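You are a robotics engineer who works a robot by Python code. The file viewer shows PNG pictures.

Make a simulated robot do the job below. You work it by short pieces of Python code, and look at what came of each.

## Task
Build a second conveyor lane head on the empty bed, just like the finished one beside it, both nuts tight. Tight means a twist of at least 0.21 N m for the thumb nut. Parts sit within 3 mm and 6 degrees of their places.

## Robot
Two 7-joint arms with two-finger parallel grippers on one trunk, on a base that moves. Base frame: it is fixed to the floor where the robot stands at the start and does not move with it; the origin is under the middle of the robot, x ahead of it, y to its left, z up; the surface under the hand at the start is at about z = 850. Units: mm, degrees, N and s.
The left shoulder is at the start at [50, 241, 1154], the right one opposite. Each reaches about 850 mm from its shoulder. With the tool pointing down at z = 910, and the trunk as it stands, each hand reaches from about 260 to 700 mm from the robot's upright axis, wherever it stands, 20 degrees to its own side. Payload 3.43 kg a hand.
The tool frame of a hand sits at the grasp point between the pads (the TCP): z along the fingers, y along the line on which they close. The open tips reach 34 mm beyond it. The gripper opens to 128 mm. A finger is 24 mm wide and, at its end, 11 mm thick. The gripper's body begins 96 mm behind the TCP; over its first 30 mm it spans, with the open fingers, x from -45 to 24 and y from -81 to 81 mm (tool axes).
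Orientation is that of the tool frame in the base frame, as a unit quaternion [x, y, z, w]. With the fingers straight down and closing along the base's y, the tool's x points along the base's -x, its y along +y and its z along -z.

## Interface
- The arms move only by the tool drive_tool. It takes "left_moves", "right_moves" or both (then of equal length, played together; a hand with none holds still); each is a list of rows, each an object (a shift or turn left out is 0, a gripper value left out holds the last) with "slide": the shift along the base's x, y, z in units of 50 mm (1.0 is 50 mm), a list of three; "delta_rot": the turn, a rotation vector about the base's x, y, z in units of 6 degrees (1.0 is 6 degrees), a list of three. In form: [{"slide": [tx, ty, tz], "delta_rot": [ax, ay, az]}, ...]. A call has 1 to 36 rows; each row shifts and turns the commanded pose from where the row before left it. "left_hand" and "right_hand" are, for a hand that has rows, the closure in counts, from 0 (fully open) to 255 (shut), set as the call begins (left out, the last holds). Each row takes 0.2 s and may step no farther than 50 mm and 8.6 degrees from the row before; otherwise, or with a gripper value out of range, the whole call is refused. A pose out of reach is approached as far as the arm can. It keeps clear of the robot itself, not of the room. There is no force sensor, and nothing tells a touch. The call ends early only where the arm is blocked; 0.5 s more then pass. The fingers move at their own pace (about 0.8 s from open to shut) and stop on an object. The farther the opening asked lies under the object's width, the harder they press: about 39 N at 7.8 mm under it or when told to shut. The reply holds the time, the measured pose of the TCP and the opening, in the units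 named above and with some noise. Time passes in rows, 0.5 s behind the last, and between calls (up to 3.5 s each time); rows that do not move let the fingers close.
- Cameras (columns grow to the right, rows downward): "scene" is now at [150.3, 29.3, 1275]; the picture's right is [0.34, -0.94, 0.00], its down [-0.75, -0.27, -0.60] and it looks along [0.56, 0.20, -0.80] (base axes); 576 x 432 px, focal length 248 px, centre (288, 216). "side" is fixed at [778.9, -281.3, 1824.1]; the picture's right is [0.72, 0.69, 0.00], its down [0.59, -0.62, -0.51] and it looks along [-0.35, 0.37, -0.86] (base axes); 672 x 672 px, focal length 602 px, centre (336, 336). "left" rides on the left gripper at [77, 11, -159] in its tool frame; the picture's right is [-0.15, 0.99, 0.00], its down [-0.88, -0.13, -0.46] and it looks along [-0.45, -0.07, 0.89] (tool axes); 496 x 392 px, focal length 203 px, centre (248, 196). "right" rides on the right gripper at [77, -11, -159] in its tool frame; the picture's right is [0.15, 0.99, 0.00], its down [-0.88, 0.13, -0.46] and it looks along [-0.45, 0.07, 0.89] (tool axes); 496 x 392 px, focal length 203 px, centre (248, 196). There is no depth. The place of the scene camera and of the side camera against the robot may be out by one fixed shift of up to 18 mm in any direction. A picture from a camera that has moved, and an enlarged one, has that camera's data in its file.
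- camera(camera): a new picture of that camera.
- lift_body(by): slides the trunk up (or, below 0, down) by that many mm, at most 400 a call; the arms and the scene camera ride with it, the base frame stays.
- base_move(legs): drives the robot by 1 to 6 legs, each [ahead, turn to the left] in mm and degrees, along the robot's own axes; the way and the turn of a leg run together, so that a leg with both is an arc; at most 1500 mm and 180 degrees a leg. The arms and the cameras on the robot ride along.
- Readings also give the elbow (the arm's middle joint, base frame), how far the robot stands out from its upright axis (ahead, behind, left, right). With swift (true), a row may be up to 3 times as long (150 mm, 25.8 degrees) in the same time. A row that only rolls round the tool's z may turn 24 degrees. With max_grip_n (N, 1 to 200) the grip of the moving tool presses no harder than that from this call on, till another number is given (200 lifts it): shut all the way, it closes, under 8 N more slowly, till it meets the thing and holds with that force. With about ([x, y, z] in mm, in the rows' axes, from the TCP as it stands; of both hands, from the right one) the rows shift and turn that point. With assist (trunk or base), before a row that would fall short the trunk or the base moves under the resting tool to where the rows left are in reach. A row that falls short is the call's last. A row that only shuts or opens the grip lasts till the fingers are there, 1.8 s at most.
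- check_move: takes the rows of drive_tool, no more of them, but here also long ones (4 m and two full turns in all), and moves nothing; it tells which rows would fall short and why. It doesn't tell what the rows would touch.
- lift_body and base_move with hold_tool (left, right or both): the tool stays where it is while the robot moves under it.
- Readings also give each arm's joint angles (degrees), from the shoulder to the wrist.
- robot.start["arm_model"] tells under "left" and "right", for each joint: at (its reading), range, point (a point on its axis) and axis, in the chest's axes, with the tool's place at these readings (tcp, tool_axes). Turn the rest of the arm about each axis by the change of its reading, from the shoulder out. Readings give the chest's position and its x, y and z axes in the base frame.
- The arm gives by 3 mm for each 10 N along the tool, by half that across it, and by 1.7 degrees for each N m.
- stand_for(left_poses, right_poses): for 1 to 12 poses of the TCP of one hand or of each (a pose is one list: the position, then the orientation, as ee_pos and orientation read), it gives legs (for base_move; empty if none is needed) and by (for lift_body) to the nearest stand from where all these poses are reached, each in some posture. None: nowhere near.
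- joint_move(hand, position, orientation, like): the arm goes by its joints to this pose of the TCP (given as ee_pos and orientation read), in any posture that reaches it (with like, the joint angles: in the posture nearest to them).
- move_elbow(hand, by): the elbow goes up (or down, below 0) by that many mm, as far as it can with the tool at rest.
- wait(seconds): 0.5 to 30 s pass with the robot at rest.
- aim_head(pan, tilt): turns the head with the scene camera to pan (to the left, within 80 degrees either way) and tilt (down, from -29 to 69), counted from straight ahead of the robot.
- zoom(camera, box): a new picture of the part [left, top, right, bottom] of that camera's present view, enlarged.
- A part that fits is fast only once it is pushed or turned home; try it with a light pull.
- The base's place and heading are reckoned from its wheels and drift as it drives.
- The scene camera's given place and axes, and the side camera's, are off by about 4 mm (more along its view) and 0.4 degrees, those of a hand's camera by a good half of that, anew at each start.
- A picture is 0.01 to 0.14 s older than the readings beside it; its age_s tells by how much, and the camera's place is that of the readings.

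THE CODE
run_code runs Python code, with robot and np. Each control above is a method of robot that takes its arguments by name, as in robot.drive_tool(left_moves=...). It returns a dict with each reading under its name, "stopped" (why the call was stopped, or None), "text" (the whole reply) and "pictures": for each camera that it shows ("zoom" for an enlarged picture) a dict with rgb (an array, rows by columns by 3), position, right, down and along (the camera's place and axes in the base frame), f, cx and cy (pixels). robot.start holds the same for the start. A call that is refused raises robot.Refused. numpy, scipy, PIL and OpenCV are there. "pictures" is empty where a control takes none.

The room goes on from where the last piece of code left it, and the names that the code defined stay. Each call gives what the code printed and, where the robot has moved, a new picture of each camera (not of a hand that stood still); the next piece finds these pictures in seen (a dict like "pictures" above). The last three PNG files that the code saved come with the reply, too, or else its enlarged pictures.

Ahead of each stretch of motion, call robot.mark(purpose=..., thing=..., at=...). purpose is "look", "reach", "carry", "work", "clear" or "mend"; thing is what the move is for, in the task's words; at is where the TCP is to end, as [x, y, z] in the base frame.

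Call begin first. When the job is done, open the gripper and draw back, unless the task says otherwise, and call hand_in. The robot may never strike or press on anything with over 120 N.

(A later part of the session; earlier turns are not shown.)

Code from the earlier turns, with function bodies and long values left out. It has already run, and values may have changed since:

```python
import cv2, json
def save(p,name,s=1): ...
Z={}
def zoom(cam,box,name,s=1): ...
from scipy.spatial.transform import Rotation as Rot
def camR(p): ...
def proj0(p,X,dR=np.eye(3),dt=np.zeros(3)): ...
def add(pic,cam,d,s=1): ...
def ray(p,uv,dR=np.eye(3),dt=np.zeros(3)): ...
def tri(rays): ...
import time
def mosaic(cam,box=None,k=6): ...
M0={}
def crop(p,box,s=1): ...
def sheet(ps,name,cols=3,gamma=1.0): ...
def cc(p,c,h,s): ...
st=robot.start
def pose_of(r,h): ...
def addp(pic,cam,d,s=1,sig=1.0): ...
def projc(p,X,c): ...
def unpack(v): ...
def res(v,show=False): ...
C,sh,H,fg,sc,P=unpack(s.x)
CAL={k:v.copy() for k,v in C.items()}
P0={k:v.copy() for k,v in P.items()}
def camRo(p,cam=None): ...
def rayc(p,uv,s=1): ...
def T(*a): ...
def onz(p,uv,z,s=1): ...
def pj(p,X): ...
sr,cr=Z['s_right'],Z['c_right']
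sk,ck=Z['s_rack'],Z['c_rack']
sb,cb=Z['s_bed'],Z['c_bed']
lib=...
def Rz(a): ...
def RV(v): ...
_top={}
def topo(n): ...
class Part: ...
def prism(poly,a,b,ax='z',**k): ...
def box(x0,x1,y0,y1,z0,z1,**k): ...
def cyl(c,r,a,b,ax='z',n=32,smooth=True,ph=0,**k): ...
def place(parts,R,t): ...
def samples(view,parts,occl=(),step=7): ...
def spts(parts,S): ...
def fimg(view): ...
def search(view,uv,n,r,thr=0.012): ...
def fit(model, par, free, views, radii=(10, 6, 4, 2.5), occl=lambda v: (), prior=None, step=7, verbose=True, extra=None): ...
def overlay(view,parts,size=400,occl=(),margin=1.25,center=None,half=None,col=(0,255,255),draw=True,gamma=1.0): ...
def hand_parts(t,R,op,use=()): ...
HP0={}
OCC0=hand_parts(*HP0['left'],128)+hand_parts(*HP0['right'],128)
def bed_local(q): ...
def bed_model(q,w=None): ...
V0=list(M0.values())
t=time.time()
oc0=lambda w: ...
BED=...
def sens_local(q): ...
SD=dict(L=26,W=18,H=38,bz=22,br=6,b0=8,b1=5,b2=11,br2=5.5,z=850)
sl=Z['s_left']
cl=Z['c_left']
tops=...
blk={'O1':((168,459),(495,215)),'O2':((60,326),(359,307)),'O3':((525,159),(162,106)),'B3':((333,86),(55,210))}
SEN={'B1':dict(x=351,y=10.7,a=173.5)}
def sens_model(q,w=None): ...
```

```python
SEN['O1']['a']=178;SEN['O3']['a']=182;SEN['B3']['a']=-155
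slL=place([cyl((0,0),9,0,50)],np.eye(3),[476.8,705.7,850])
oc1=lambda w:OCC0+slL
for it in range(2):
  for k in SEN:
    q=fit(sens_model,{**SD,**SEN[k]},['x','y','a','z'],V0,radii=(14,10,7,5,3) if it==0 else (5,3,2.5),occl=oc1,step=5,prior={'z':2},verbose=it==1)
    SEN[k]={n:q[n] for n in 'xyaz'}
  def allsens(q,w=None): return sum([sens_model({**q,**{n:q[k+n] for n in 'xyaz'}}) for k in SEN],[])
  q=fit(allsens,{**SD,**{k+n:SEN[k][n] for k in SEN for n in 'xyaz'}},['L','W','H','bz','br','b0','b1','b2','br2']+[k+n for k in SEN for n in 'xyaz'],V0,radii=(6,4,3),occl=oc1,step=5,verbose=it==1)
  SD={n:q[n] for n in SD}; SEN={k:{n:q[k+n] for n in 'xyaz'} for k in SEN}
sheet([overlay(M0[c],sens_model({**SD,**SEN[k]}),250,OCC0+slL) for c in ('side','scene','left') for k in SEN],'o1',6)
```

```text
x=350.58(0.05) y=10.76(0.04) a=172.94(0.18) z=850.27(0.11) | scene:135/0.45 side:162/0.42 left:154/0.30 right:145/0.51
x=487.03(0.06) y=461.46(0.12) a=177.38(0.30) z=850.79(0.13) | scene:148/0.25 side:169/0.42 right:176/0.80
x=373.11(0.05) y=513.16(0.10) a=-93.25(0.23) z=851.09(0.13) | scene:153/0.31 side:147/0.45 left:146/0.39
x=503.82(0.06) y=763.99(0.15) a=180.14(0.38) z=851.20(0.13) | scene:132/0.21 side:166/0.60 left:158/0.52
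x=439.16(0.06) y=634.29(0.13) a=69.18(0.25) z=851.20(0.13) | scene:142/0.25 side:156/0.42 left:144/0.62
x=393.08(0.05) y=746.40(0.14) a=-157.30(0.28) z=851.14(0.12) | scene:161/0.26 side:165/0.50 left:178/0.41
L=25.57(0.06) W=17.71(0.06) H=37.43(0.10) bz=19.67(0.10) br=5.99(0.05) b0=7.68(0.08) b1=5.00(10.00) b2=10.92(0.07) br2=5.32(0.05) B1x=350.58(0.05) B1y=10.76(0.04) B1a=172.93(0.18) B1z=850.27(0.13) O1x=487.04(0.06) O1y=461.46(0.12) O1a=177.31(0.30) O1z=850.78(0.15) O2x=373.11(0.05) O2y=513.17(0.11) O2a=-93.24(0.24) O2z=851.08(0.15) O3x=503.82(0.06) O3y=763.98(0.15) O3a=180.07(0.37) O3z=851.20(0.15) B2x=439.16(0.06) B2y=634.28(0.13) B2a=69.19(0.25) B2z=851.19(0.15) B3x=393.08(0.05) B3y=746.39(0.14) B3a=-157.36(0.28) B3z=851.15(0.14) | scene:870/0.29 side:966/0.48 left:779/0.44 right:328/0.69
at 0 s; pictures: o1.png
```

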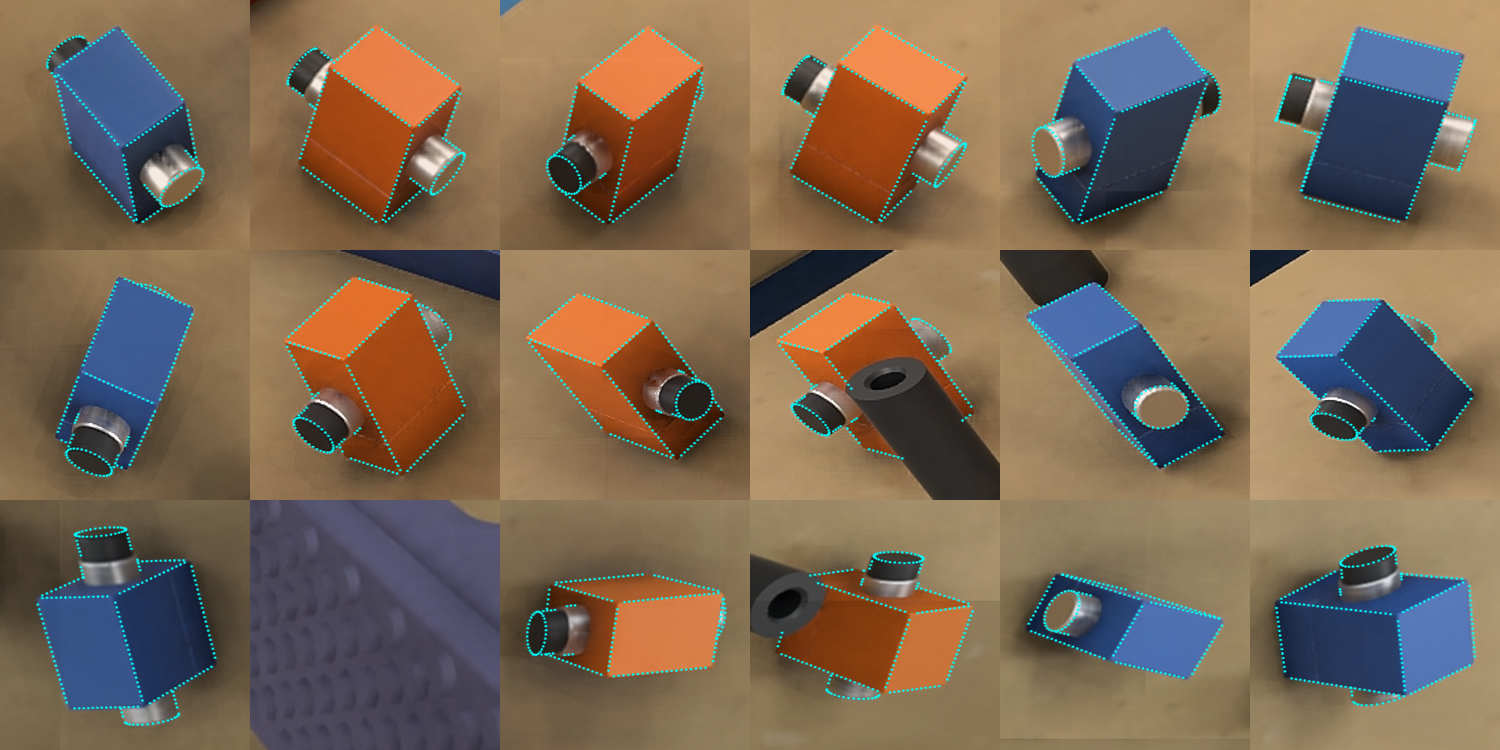

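```python
def flag_local(q):
    L,W=q['L']/2,q['W']/2
    return [box(-L,L,-W,W,0,q['H']),box(L,q['T'],-q['tw'],q['tw'],q['t0'],q['t1'])]
def mk(local): return lambda q,w=None: place(local(q),Rz(q['a']),[q['x'],q['y'],q['z']])
flag_model=mk(flag_local)
FD=dict(L=20,W=20,H=17,T=60,tw=7.5,t0=0,t1=2)
a=T((sl,(137,391)),(cl,(428,250)));b=T((sl,(48,465)),(cl,(506,298)));print(a,b)
FL={'FR':dict(x=402,y=-45,a=-15.5,z=850.3),'FL':dict(x=a[0],y=a[1],a=np.degrees(np.arctan2(*(b-a)[1::-1])),z=850.8)}
def sleeve_local(q): return [cyl((0,0),q['r'],0,q['H']),cyl((0,0),q['ri'],q['H'],q['H']+0.02,use=(1,),occ=False)]
sleeve_model=mk(sleeve_local)
VD=dict(r=9,H=50,ri=4.5)
SL={'SR':dict(x=459.2,y=-109.3,z=850.3,a=0),'SL':dict(x=476.8,y=705.7,z=850.8,a=0)}
def nut_local(q): return [cyl((0,0),q['r'],q['h0'],q['H'],n=12,smooth=False,use=(0,1))]
nut_model=mk(nut_local)
ND=dict(r=15,h0=3,H=14)
NU={'N1':dict(x=327.2,y=-40.4,z=850.3,a=0),'N2':dict(x=360.7,y=-131.5,z=850.3,a=0)}
for it in range(2):
  for k in FL:
    q=fit(flag_model,{**FD,**FL[k]},['x','y','a']+(['L','W','H','T','tw','t1'] if it else []),V0,radii=(12,8,5,3) if it==0 else (6,4,3),occl=oc0,step=5,verbose=it);FL[k]={n:q[n] for n in 'xyaz'}
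for k in SL:
    q=fit(sleeve_model,{**VD,**SL[k]},['x','y','z','r','H','ri'],V0,radii=(8,5,3),occl=oc0,step=5);SL[k]={n:q[n] for n in 'xyaz'}
for k in NU:
    q=fit(nut_model,{**ND,**NU[k]},['x','y','a','r','H','h0'],V0,radii=(8,5,3,3),occl=oc0,step=4);NU[k]={n:q[n] for n in 'xyaz'}
ms=[flag_model({**FD,**FL[k]}) for k in FL]+[sleeve_model({**VD,**SL[k]}) for k in SL]+[nut_model({**ND,**NU[k]}) for k in NU]
sheet([overlay(M0[c],m,250,OCC0) for c in ('side','scene','left') for m in ms],'o1',6)
sheet([overlay(M0[c],m,400,OCC0,draw=False) for m in ms[4:] for c in ('side','scene','left','right')],'o2',4)
```

```text
[427.1  486.79 868.66   0.83] [418.2  427.97 854.19   0.71]
x=402.27(0.07) y=-44.57(0.05) a=-15.99(0.09) L=21.74(0.14) W=19.88(0.11) H=17.55(0.16) T=59.78(0.14) tw=7.88(0.04) t1=2.48(0.18) | scene:161/0.40 side:210/0.37 left:136/0.51 right:169/0.32
x=426.62(0.06) y=488.00(0.14) a=-98.46(0.12) L=21.80(0.19) W=19.54(0.13) H=17.56(0.17) T=59.78(0.18) tw=7.86(0.06) t1=2.46(0.14) | scene:150/0.23 side:172/0.78 left:150/0.26 right:178/0.80
x=459.87(0.06) y=-109.35(0.05) z=851.11(0.29) r=9.93(0.05) H=48.52(0.31) ri=4.35(0.07) | scene:120/0.44 side:103/0.41 left:114/0.70 right:91/0.31
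x=477.09(0.06) y=706.06(0.14) z=851.99(0.27) r=9.87(0.06) H=48.40(0.27) ri=4.24(0.11) | scene:121/0.60 side:121/0.17 left:124/0.45
x=326.88(0.05) y=-40.06(0.05) a=-7.01(1.56) r=13.95(0.04) H=14.13(0.14) h0=4.73(0.25) | scene:104/0.28 side:96/0.64 left:74/0.33 right:93/0.54
x=360.58(0.06) y=-131.23(0.06) a=-11.61(1.58) r=13.91(0.04) H=14.17(0.13) h0=4.56(0.21) | scene:111/0.41 side:100/0.73 left:73/0.39 right:94/0.50
at 0 s; pictures: o1.png, o2.png
```

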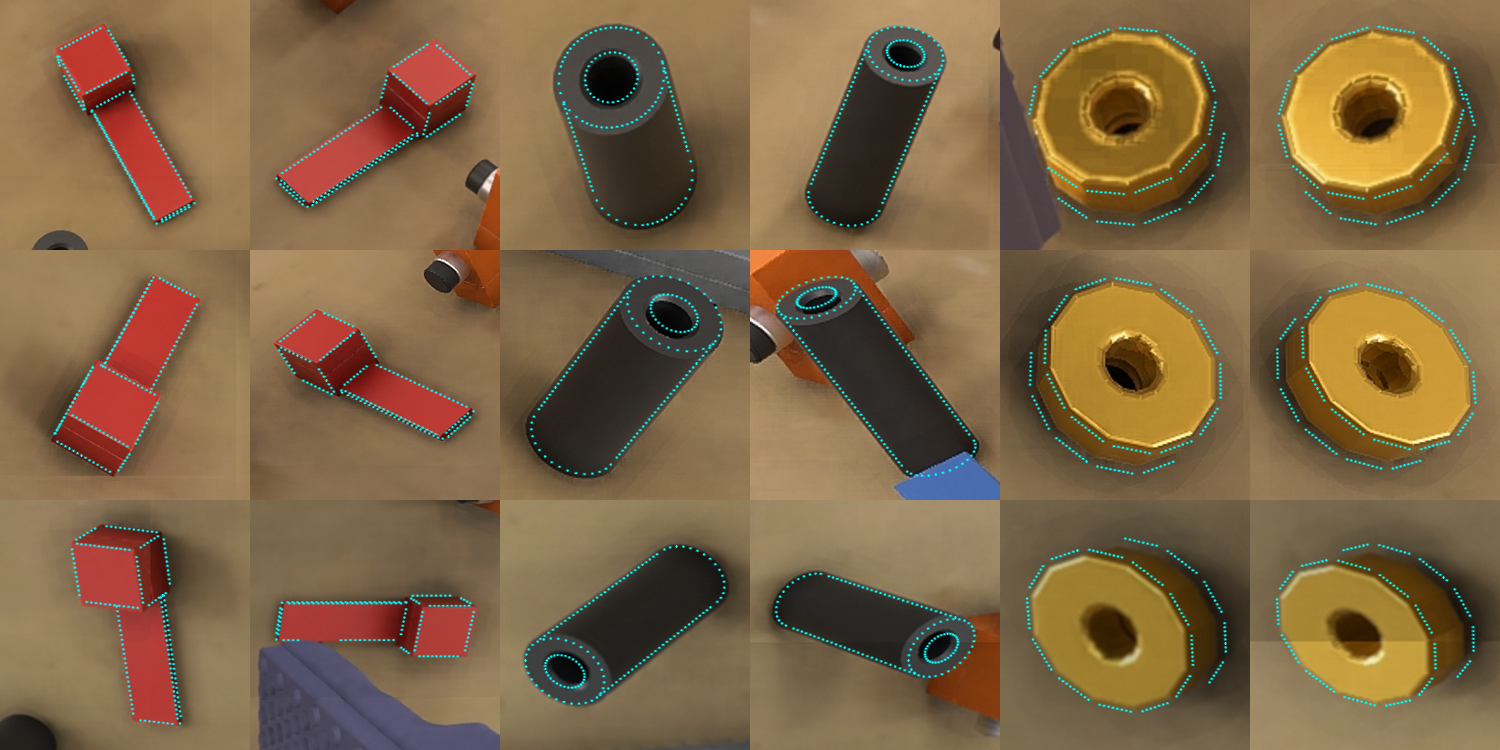

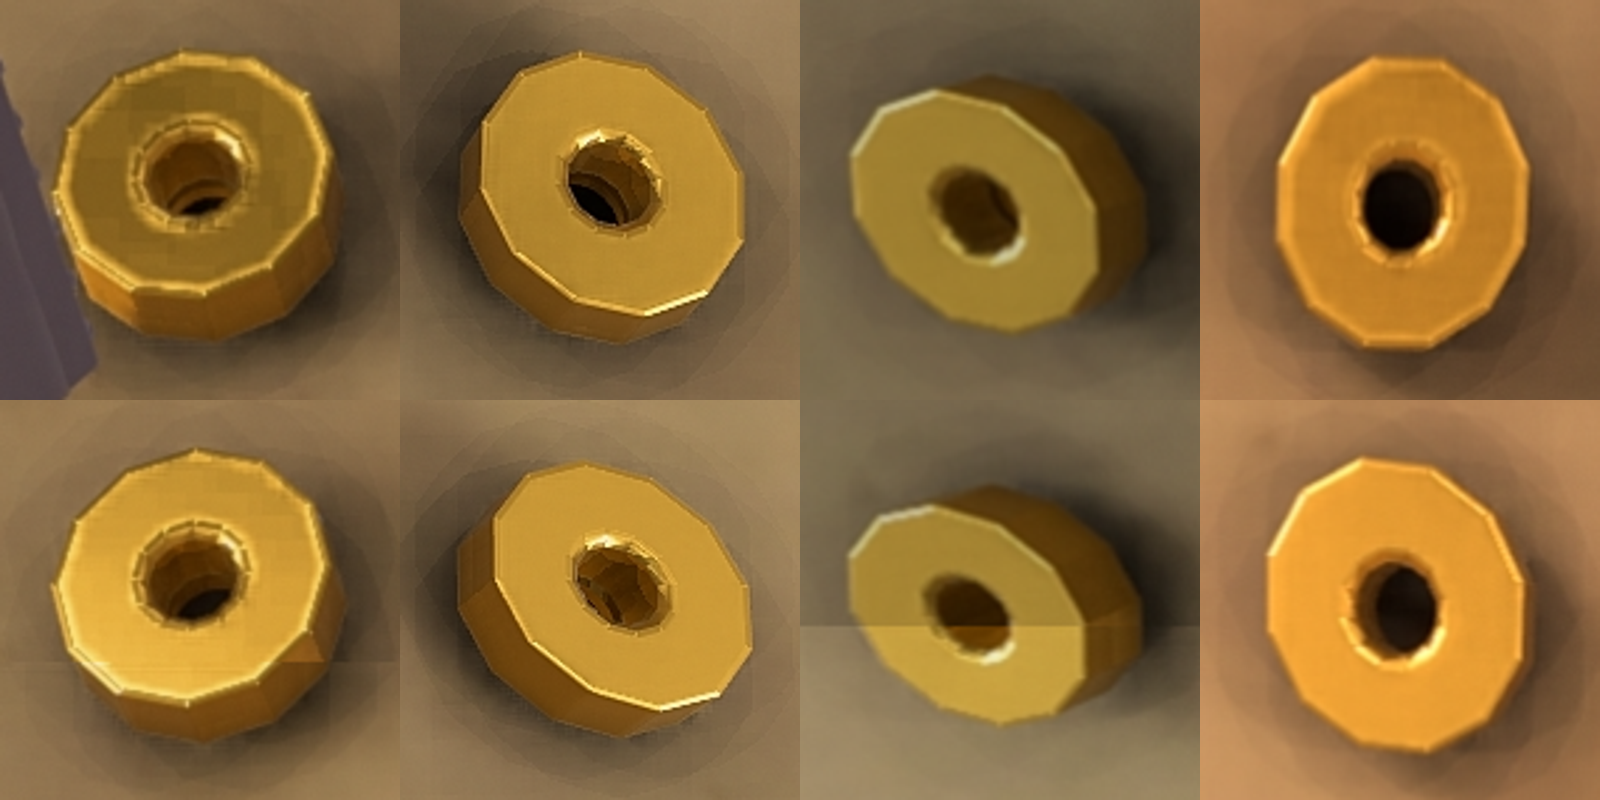

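```python
FD.update(L=22,W=20,H=18,T=60,tw=8,t1=2.5); VD.update(r=10,H=50,ri=4.3); ND.update(r=14,H=14,h0=4.5)
for k in SL: SL[k]['z']-=1.2
def plate_local(q,k='g',use=(0,1,2)):
    # origin: mid length, bottom edge ; x along the slot
    Hh=q['H'+k];L=q['L']/2
    return [prism([(-L,0),(L,0),(L,q['E'+k]),(L-q['C'+k],Hh),(-L,Hh)],-q['t']/2,q['t']/2,'y',use=use)]
PD=dict(L=160,t=4,Hs=60,Hg=38,Es=14,Eg=14,Cs=44,Cg=44)
KIND='ssssggg'
def rack_model(q,w=None):
    ps=[box(-q['rl'],q['rl'],-q['rw'],q['rw'],850.5-q['z'],q['rh'],use=(1,))]
    for i,k in enumerate(KIND): ps+=place(plate_local(q,k),np.eye(3),[q.get('dx%d'%i,0),(i-3)*34+q.get('dy%d'%i,0),0])
    return place(ps,Rz(q['a']),[q['x'],q['y'],q['z']])
RK=dict(x=598.5,y=-140,z=857,a=-3.59,rl=88,rw=119,rh=11)
q=fit(rack_model,{**PD,**RK},['x','y','a','L','t','Hs','Hg','Es','Eg','Cs','Cg','rl','rw','rh'],V0,radii=(7,5,4,3),occl=oc0,step=8)
PD={n:q[n] for n in PD};RK={n:q[n] for n in RK}
def bar_local(q):
    ps=[box(-q['W']/2,q['W']/2,-q['L']/2,q['L']/2,-q['T'],0)]
    for s_ in (-1,1): ps.append(cyl((0,s_*q['hy']),q['hr'],0,0.02,use=(1,),occ=False))
    for y in (q['q0'],q['q1']): ps.append(cyl((0,y),q['pr'],0,q['ph'],use=(2,)))
    return ps
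bar_model=mk(bar_local)
BD=dict(W=28,L=304,T=8,hy=137,hr=4.5,q0=-85,q1=51,pr=3.7,ph=8); BAR=dict(x=676.5,y=195.7,z=872.5,a=-3.55)
q=fit(bar_model,{**BD,**BAR},['x','y','z','a','W','L','T','hy','hr','q0','q1','pr'],V0,radii=(7,5,4,3),occl=oc0,step=6)
BD={n:q[n] for n in BD};BAR={n:q[n] for n in BAR}
for w in ('side','scene','right'):
    save(overlay(M0[w],rack_model({**PD,**RK}),1000,OCC0,1.02),'o_%s.png'%w)
```

```text
x=597.73(0.04) y=-139.99(0.01) a=-3.56(0.01) L=159.21(0.15) t=3.94(0.03) Hs=60.34(0.06) Hg=37.00(0.13) Es=15.43(0.37) Eg=15.34(0.35) Cs=44.41(0.18) Cg=43.98(0.84) rl=89.86(0.04) rw=117.92(0.05) rh=11.00(0.09) | scene:795/0.38 side:1442/0.22 left:244/0.41 right:643/0.30
x=676.81(0.04) y=195.69(0.07) z=872.42(0.08) a=-3.56(0.02) W=27.89(0.09) L=303.97(0.17) T=7.49(0.16) hy=137.00(0.09) hr=4.72(0.06) q0=-84.97(0.35) q1=51.11(0.46) pr=4.01(0.18) | scene:277/0.23 side:304/0.21 right:154/0.89
at 0 s; pictures: o_side.png, o_scene.png, o_right.png
```

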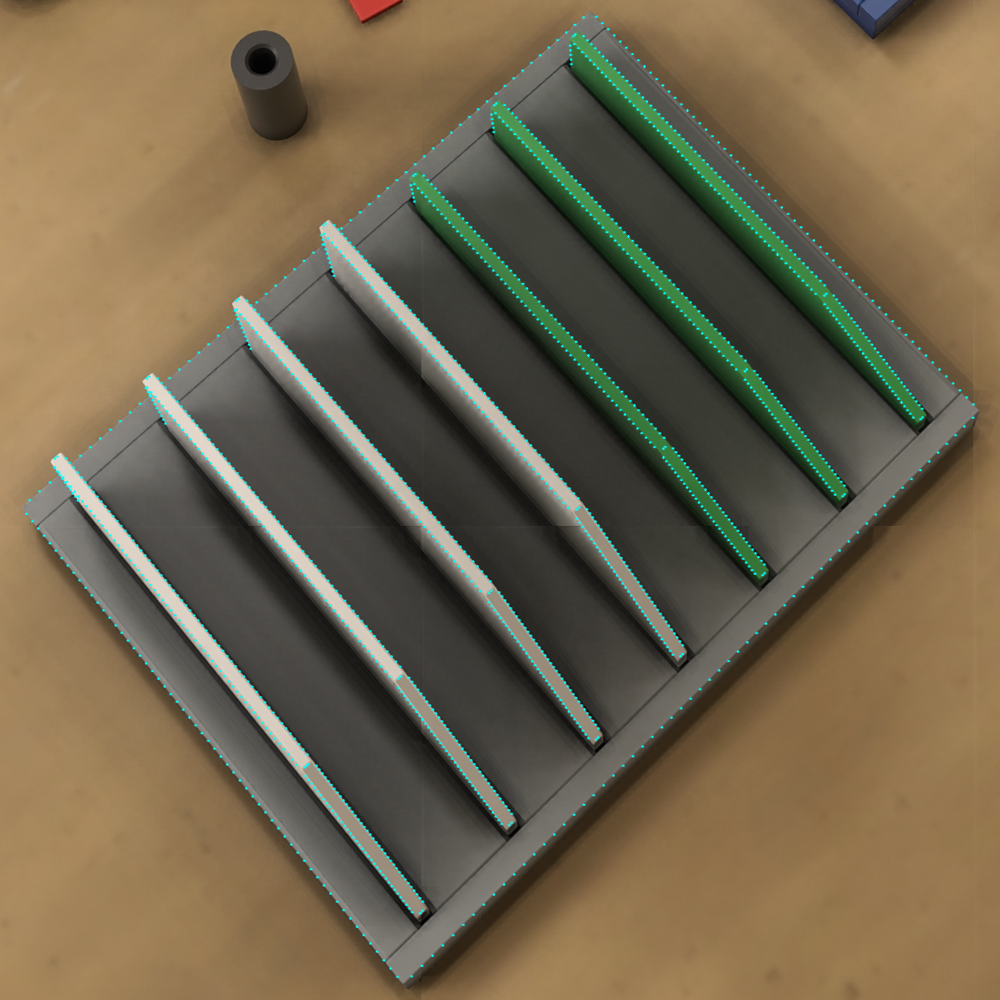

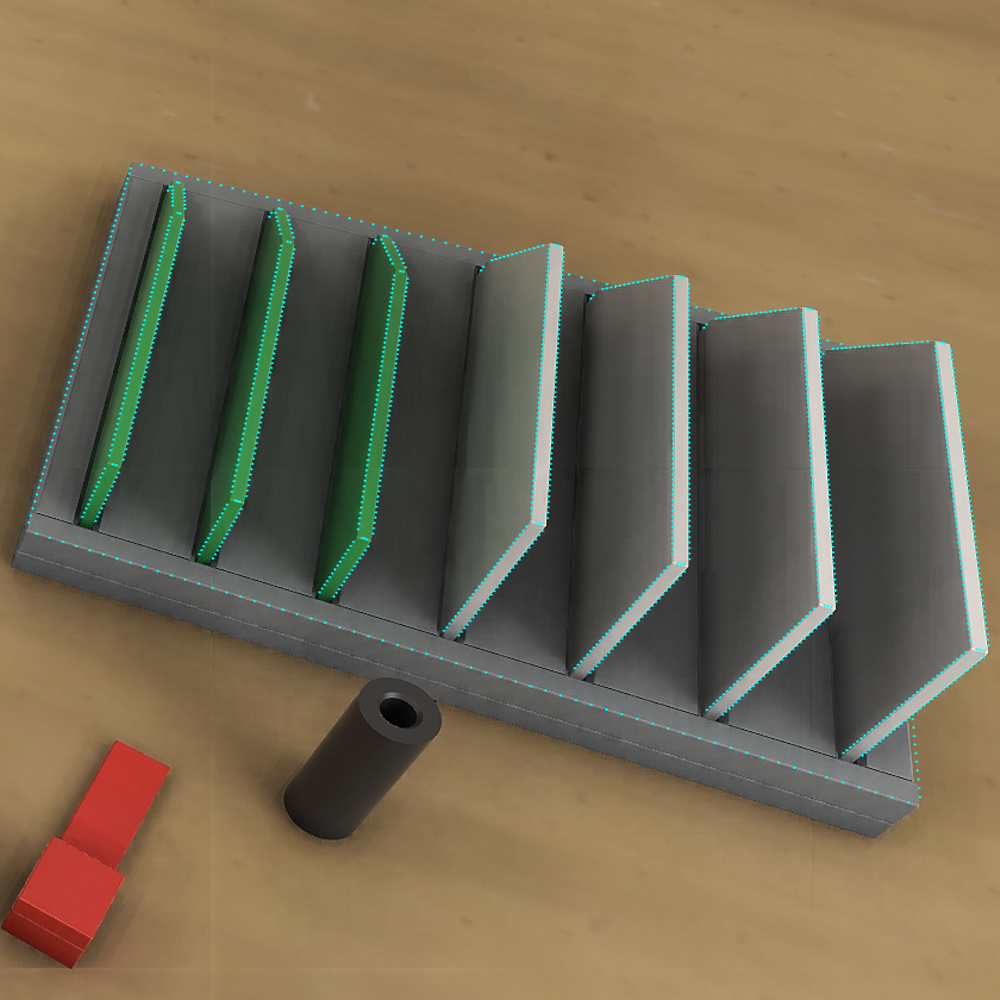

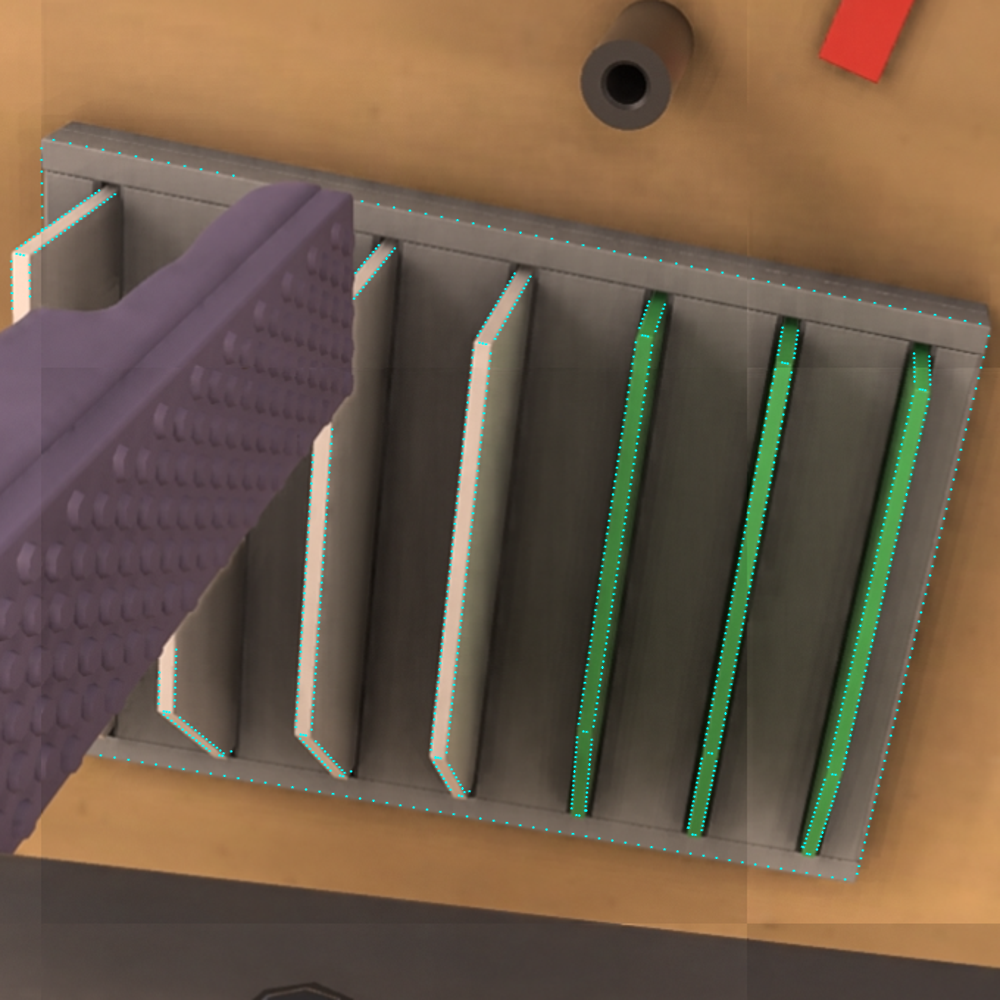

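```python
PD.update(L=159.5,t=4); BD.update(W=28,L=304,T=8,q0=-85,q1=51)
ORDER='sgssggs'
def asm_local(q,what='all'):
    ps=bed_local({**BED,**{k:v for k,v in q.items() if k in('sh',)}}); ps=[ps[0]]+[p for p in ps[14:]]
    for i,k in enumerate(ORDER): ps+=place(plate_local(PD,k),np.eye(3),[q['plx'],(i-3)*34,q['plz']])
    for i in range(6): ps+=place(sens_local(SD),Rz(q['sa']),[q['sx'],(i-2.5)*34,q['sz']])
    for s_ in (-1,1):
        ps+=place(sleeve_local(VD)[:1],np.eye(3),[0,s_*137,0])
        ps+=place([cyl((0,0),13.8,4.5,14)],np.eye(3),[0,s_*137,q['nz']])
    ps+=place(bar_local(BD)[:1],np.eye(3),[0,0,q['barz']])
    for n in ('f0','f1'): ps+=place(flag_local(FD),Rz(q['fa']),[q['fx'],q[n],q['fz']])
    return ps
asm_model=mk(asm_local)
PT=dict(x=669,y=555.5,z=867.3,a=-3.57,plx=31.3,plz=-11,sx=-85.9,sz=0,sa=0,nz=58,barz=58,f0=-85,f1=51,fx=0,fz=58,fa=0)
PT['x'],PT['y']=(P0['mNR'][:2]+P0['mNL'][:2])/2+Rz(-3.57)[:2,:2]@[110,0]
PT=fit(asm_model,PT,list(PT),V0,radii=(9,6,4,3),occl=oc0,step=8)
for w in ('side','scene'):
    save(overlay(M0[w],asm_model(PT),1300,OCC0,1.0),'o_%s.png'%w)
```

```text
x=669.29(0.03) y=556.72(0.04) z=868.05(0.07) a=-3.60(0.01) plx=30.63(0.06) plz=-9.98(0.07) sx=-85.90(0.04) sz=1.36(0.07) sa=0.32(0.17) nz=59.85(0.11) barz=59.30(0.10) f0=-85.32(0.17) f1=50.79(0.20) fx=0.19(0.08) fz=59.64(0.17) fa=0.32(0.17) | scene:1467/0.37 side:2427/0.38 left:233/0.53 right:1077/0.84
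at 0 s; pictures: o_side.png, o_scene.png
```

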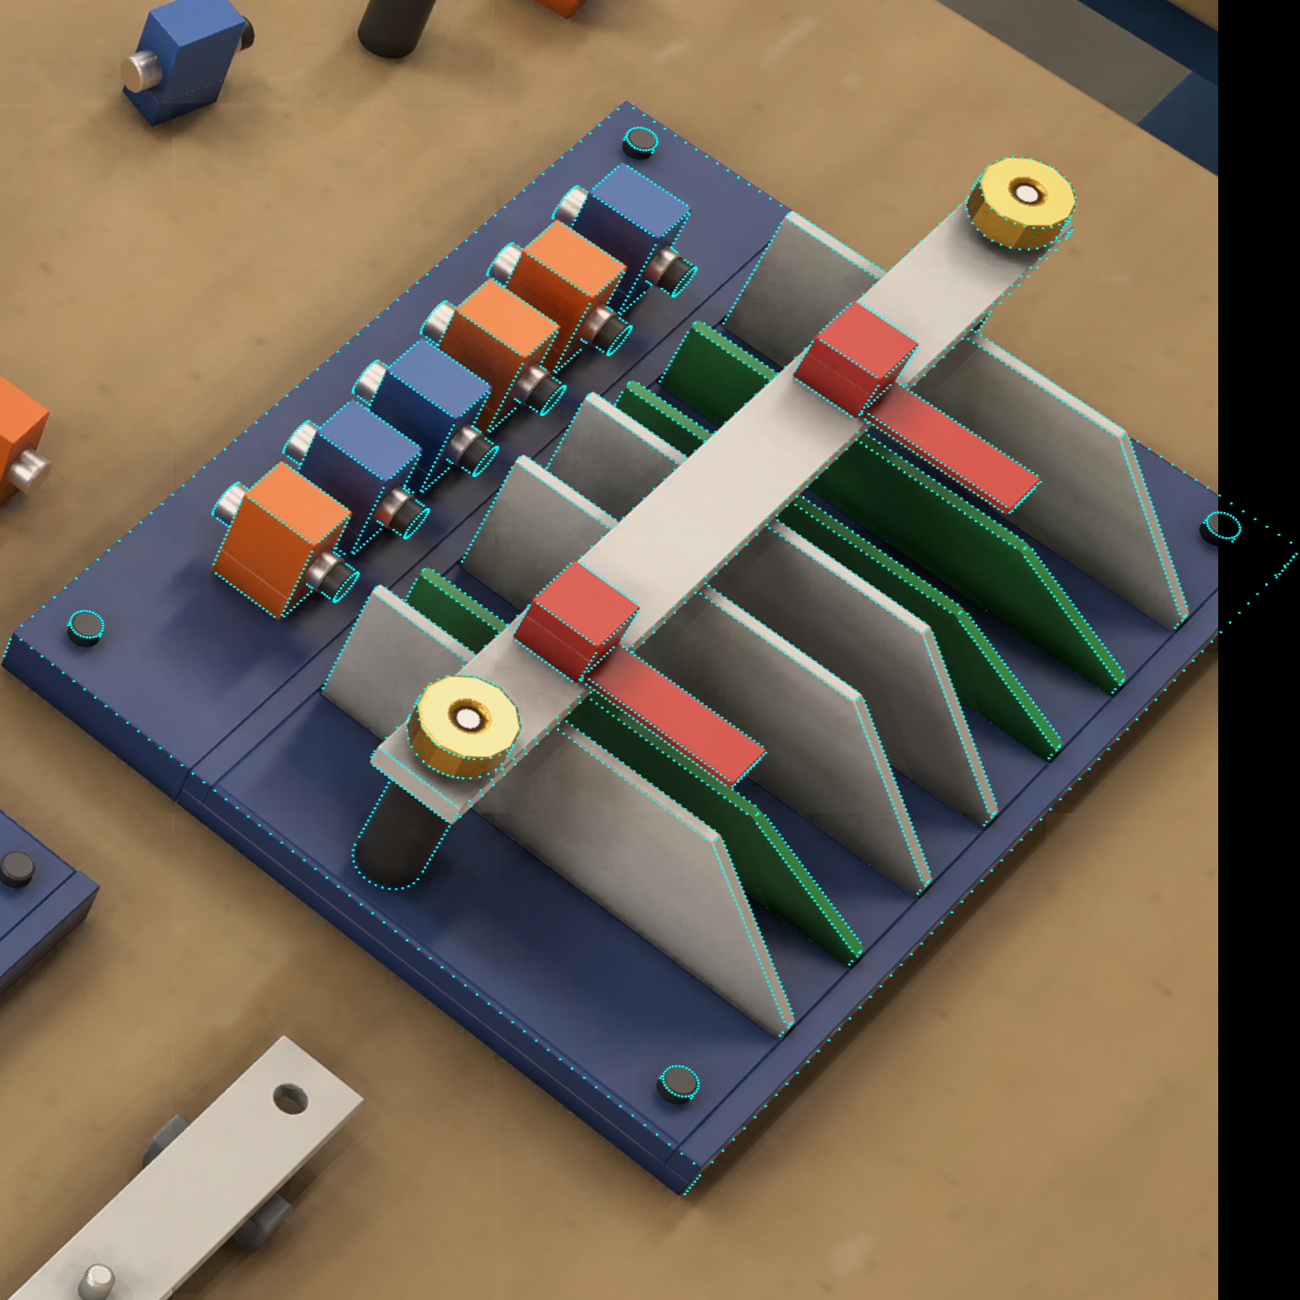

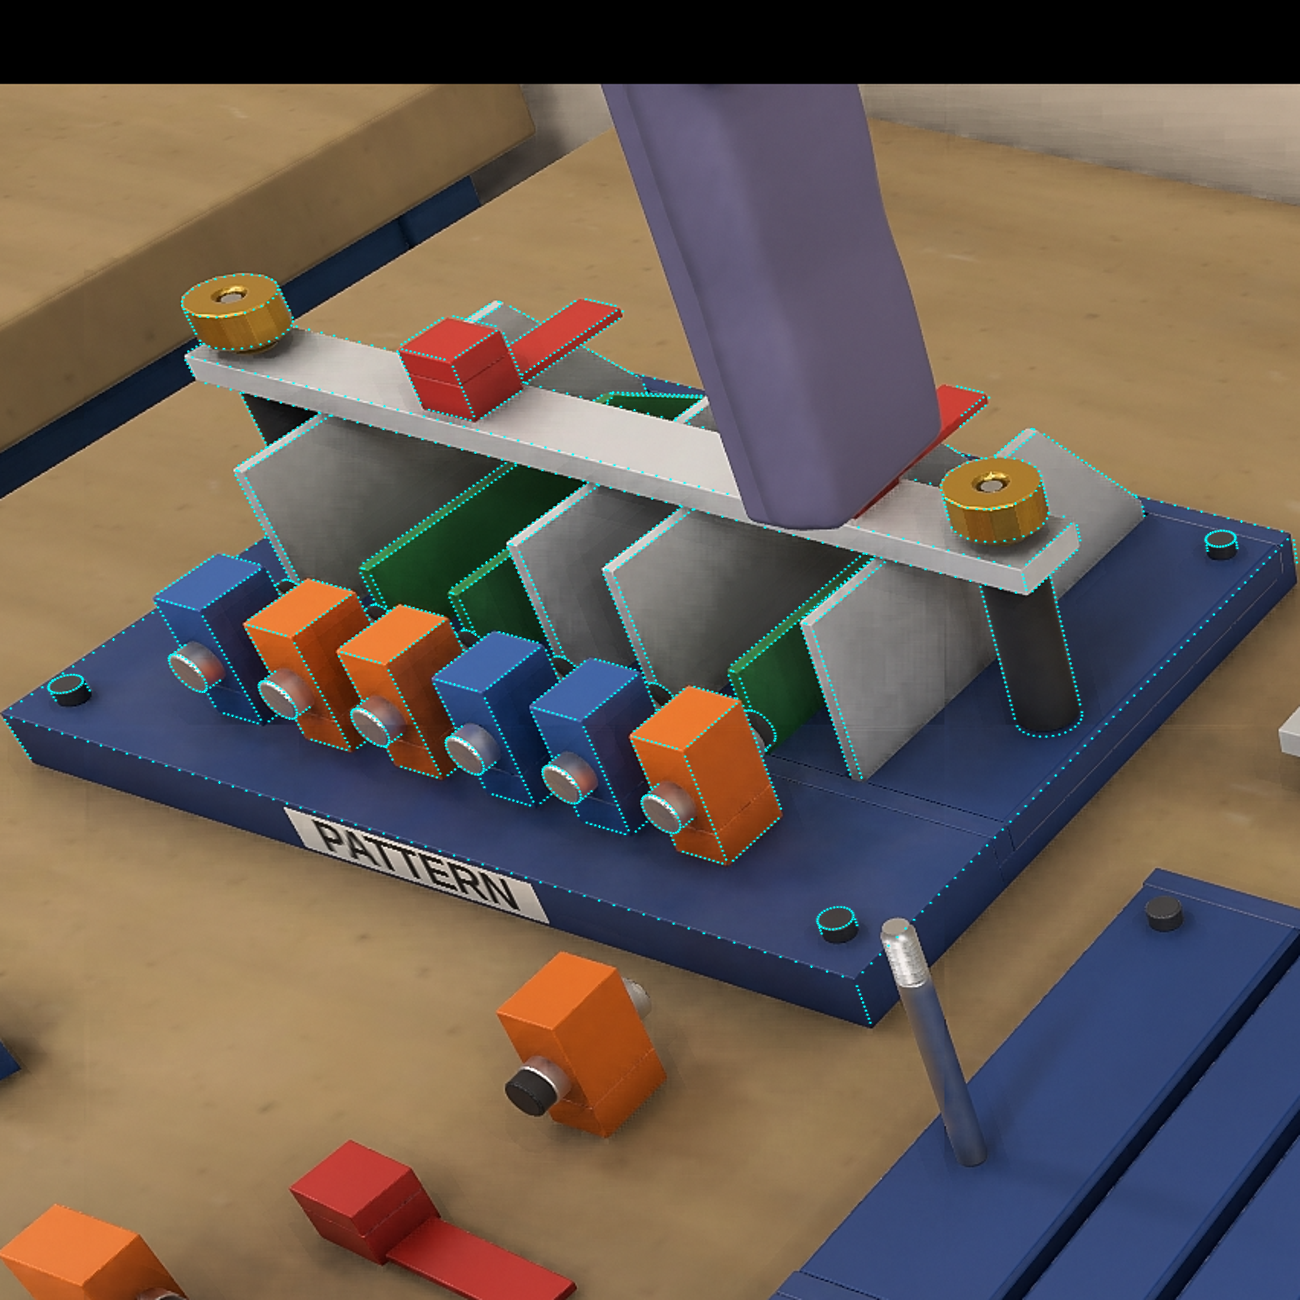

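```python
RD=np.diag([-1.,1,-1])
def quat(psi): return Rot.from_matrix(Rz(psi)@RD).as_quat().tolist()
def bedp(x,y,z=0): return np.array([BED['x'],BED['y'],BED['z']])+Rz(BED['a'])@[x,y,z]
def rackp(x,y,z=0): return np.array([RK['x'],RK['y'],RK['z']])+Rz(RK['a'])@[x,y,z]
def PZ(p,psi): return [float(v) for v in p]+quat(psi)
Lp=[PZ([SEN[k]['x'],SEN[k]['y'],912],SEN[k]['a']+90) for k in('O1','O2','O3','B2','B3')]+[PZ(bedp(-86,-85,62),90),PZ(bedp(-86,85,62),90),PZ(bedp(0,137,140),0),PZ([477,706,915],0)]
Rp=[PZ(rackp(-15,-102,75),-3.6),PZ(rackp(-15,102,55),-3.6),PZ(bedp(16,102,65),-3.6),PZ(bedp(16,102,120),-3.6),PZ([677,196,898],-93.6),PZ([327,-40,888],0),PZ([361,-131,888],0),PZ(bedp(0,137,100),0),PZ([351,11,912],-97),PZ(bedp(-86,-51,62),-93)]
for a,b in ((Lp,Rp),(Lp,None),(None,Rp),(None,Rp[:4])):
    k={}
    if a:k['left_poses']=a
    if b:k['right_poses']=b
    print(robot.stand_for(**k)['text'])
s0=dict(st['pictures']['scene'],cam='scene');l0=dict(st['pictures']['left'],cam='left');r0=dict(st['pictures']['right'],cam='right');d0=dict(st['pictures']['side'],cam='side')
print('edge',onz(s0,(0,176),850),onz(s0,(300,318),850),onz(s0,(520,420),850),onz(d0,(30,514),850),onz(d0,(531,134),850))
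print('wheels',onz(l0,(135,83),40),onz(l0,(200,70),40),onz(r0,(235,28),40),onz(r0,(310,40),40),onz(s0,(255,378),60),onz(s0,(350,415),60))
print('legs',onz(s0,(165,290),0),onz(s0,(135,277),0),onz(s0,(393,400),0),onz(s0,(430,380),0))
zoom('left',[0,0,260,130],'a',2);zoom('scene',[200,280,576,432],'b',2);zoom('side',[0,200,300,500],'c',1)
```

```text
legs: None
by: None
legs: [[0.0, 71.6], [237.2, 0.0], [0.0, -71.6]]
by: 0.0
legs: [[0.0, 76.0], [309.2, 0.0], [0.0, -76.0]]
by: 0.0
legs: [[0.0, 56.3], [270.4, 0.0], [0.0, -56.3]]
by: 0.0
edge [331.83 838.89 850.  ] [261.58  55.09 850.  ] [ 235.95 -258.72  850.  ] [ 261.94 -426.63  850.  ] [341.04 863.63 850.  ]
wheels [ 132.35 -334.12   40.  ] [126.05  41.    40.  ] [  98.6  -159.01   40.  ] [ 91.4  217.72  40.  ] [182.83 187.03  60.  ] [ 195.07 -203.31   60.  ]
legs [381.57 796.01   0.  ] [388.02 992.68   0.  ] [ 304.33 -373.74    0.  ] [ 428.27 -517.69    0.  ]
a (392, 496, 3) {'position': [269.6, 283.6, 1337.5], 'right': [0.148, 0.989, -0.0], 'down': [0.88, -0.132, 0.456], 'along': [0.451, -0.068, -0.89], 'f': 387.5, 'cx': 473.1, 'cy': 373.9, 'age_s': 0.025}
b (432, 576, 3) {'position': [150.3, 29.3, 1275.0], 'right': [0.342, -0.94, 0.0], 'down': [-0.752, -0.274, -0.599], 'along': [0.563, 0.205, -0.801], 'f': 379.5, 'cx': 134.8, 'cy': 101.1, 'age_s': 0.04}
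c (672, 672, 3) {'position': [778.9, -281.3, 1824.1], 'right': [0.725, 0.689, 0.0], 'down': [0.592, -0.623, -0.511], 'along': [-0.352, 0.37, -0.86], 'f': 1347.3, 'cx': 752.6, 'cy': 304.6, 'age_s': 0.053}
at 0 s; pictures: scene, side, a.png, b.png, c.png
```

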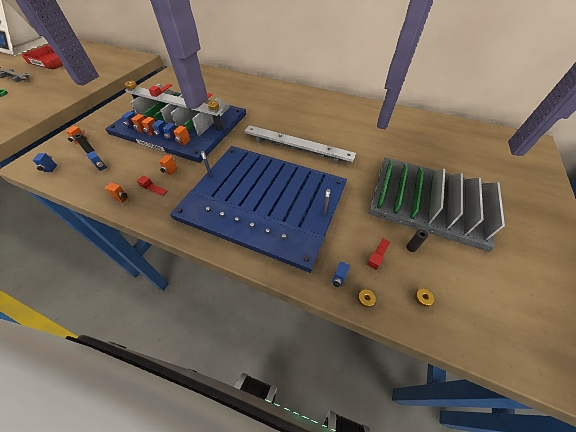

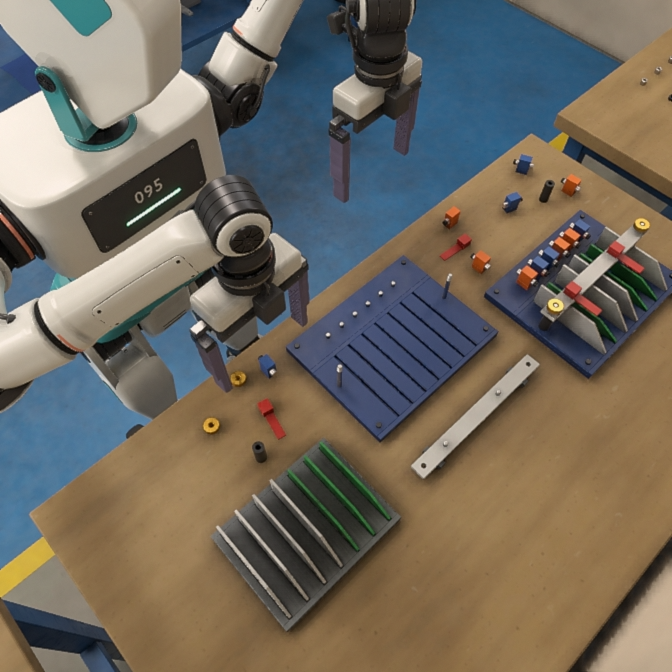

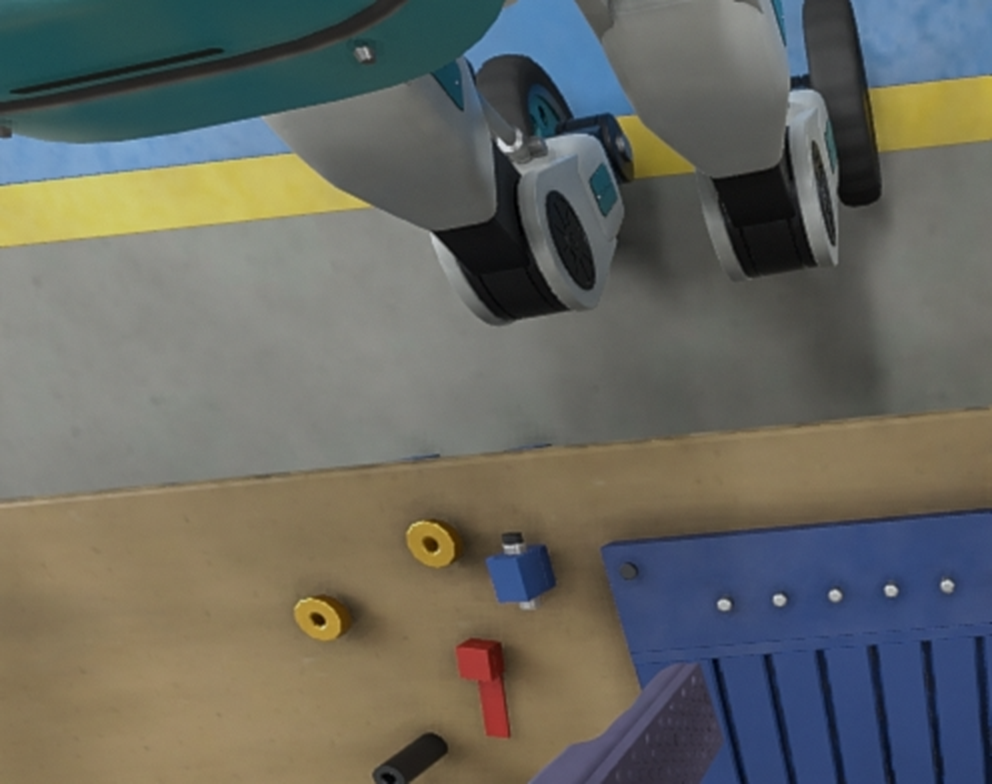

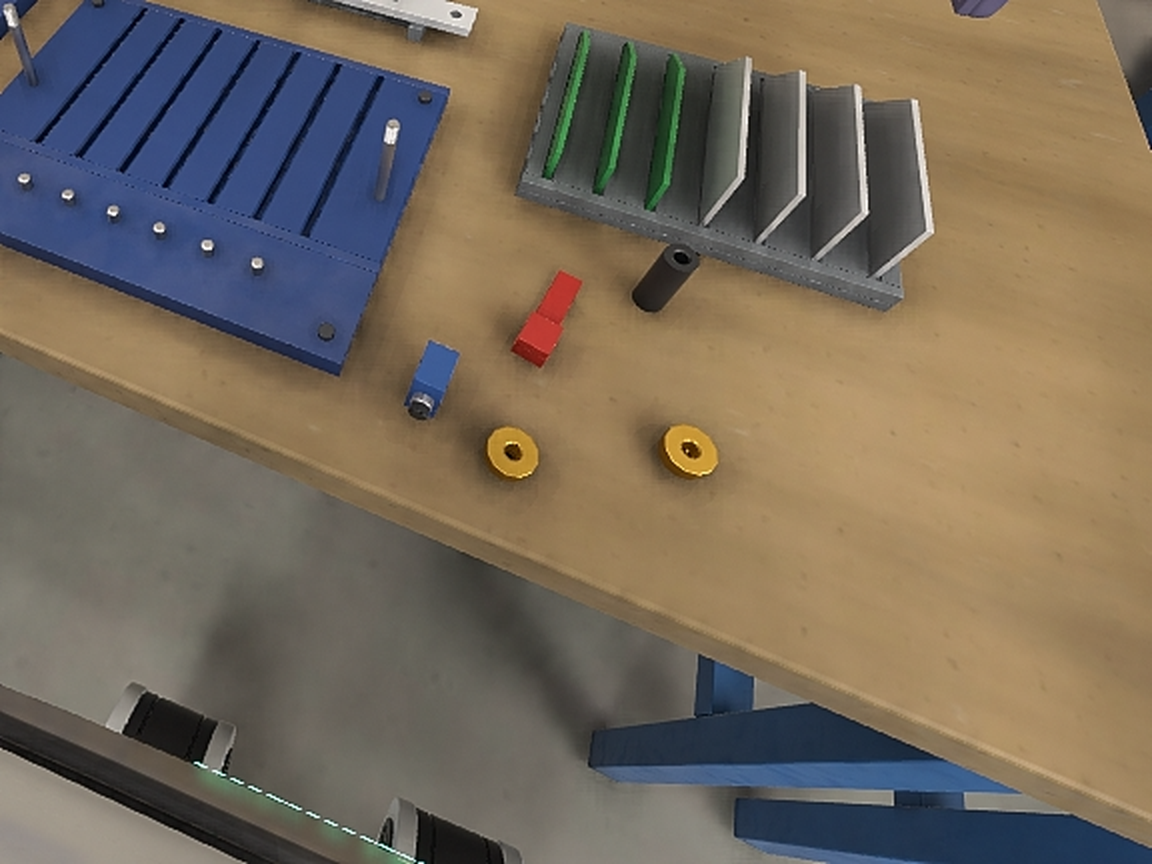

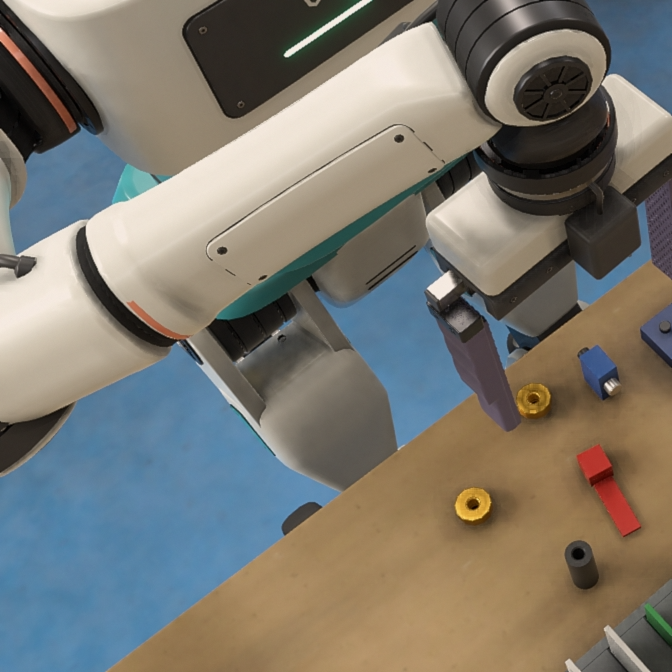

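```python
def tostand(p,psi,S):
    q=Rz(-S[2])@(np.array(p,float)-[S[0],S[1],0]); return q,psi-S[2]
def chk(hand,seq,S=(0,0,0),dz=0,full=False):
    p=np.array(st[hand+'_ee_pos']);a=0;rows=[]
    for w,psi in seq:
        q,b=tostand(w,psi,S);q[2]-=dz
        n=int(max(1,np.ceil(abs(b-a)/100)))
        for i in range(n): rows.append(dict(slide=((q-p)/50/n).tolist(),delta_rot=[0,0,(b-a)/6/n]))
        p,a=q,b
    r=robot.check_move(**{hand+'_moves':rows})
    return r if full else r['text']
def up(p,h): return np.array(p,float)+[0,0,h]
def pp(a,ya,b,yb,h=70): return [(up(a,h),ya),(a,ya),(up(a,h),ya),(up(b,h),yb),(b,yb)]
sp=lambda k:np.array([SEN[k]['x'],SEN[k]['y'],912.5])
pin=lambda i:bedp(-86,(i-3.5)*34,63)
r=chk('left',pp(sp('O2'),-3,pin(1),86.4),full=True);print(r)
print(chk('left',pp(sp('B2'),159,pin(3),86.4)))
print(chk('left',pp(sp('O1'),87,pin(4),266.4)))
print(chk('right',pp(sp('B1'),-97,pin(2),-273.6)))
print(chk('right',pp(sp('B1'),-7,pin(2),-183.6)))
print(chk('right',pp([460,-109,915],0,bedp(0,-137,65),0,90)))
```

```text
{'stopped': None, 'text': 'every row is in reach', 'every row is in reach': '', 'pictures': {}}
every row is in reach
every row is in reach
right hand would fall short: row 5, 6 (row 5: the arm would meet the robot's body; short by 7.0 mm and 7.0 degrees; another posture of the arm reaches the last pose; with assist the robot looks for a place from which the rows are in reach)
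every row is in reach
every row is in reach
at 0 s; pictures: scene, side
```

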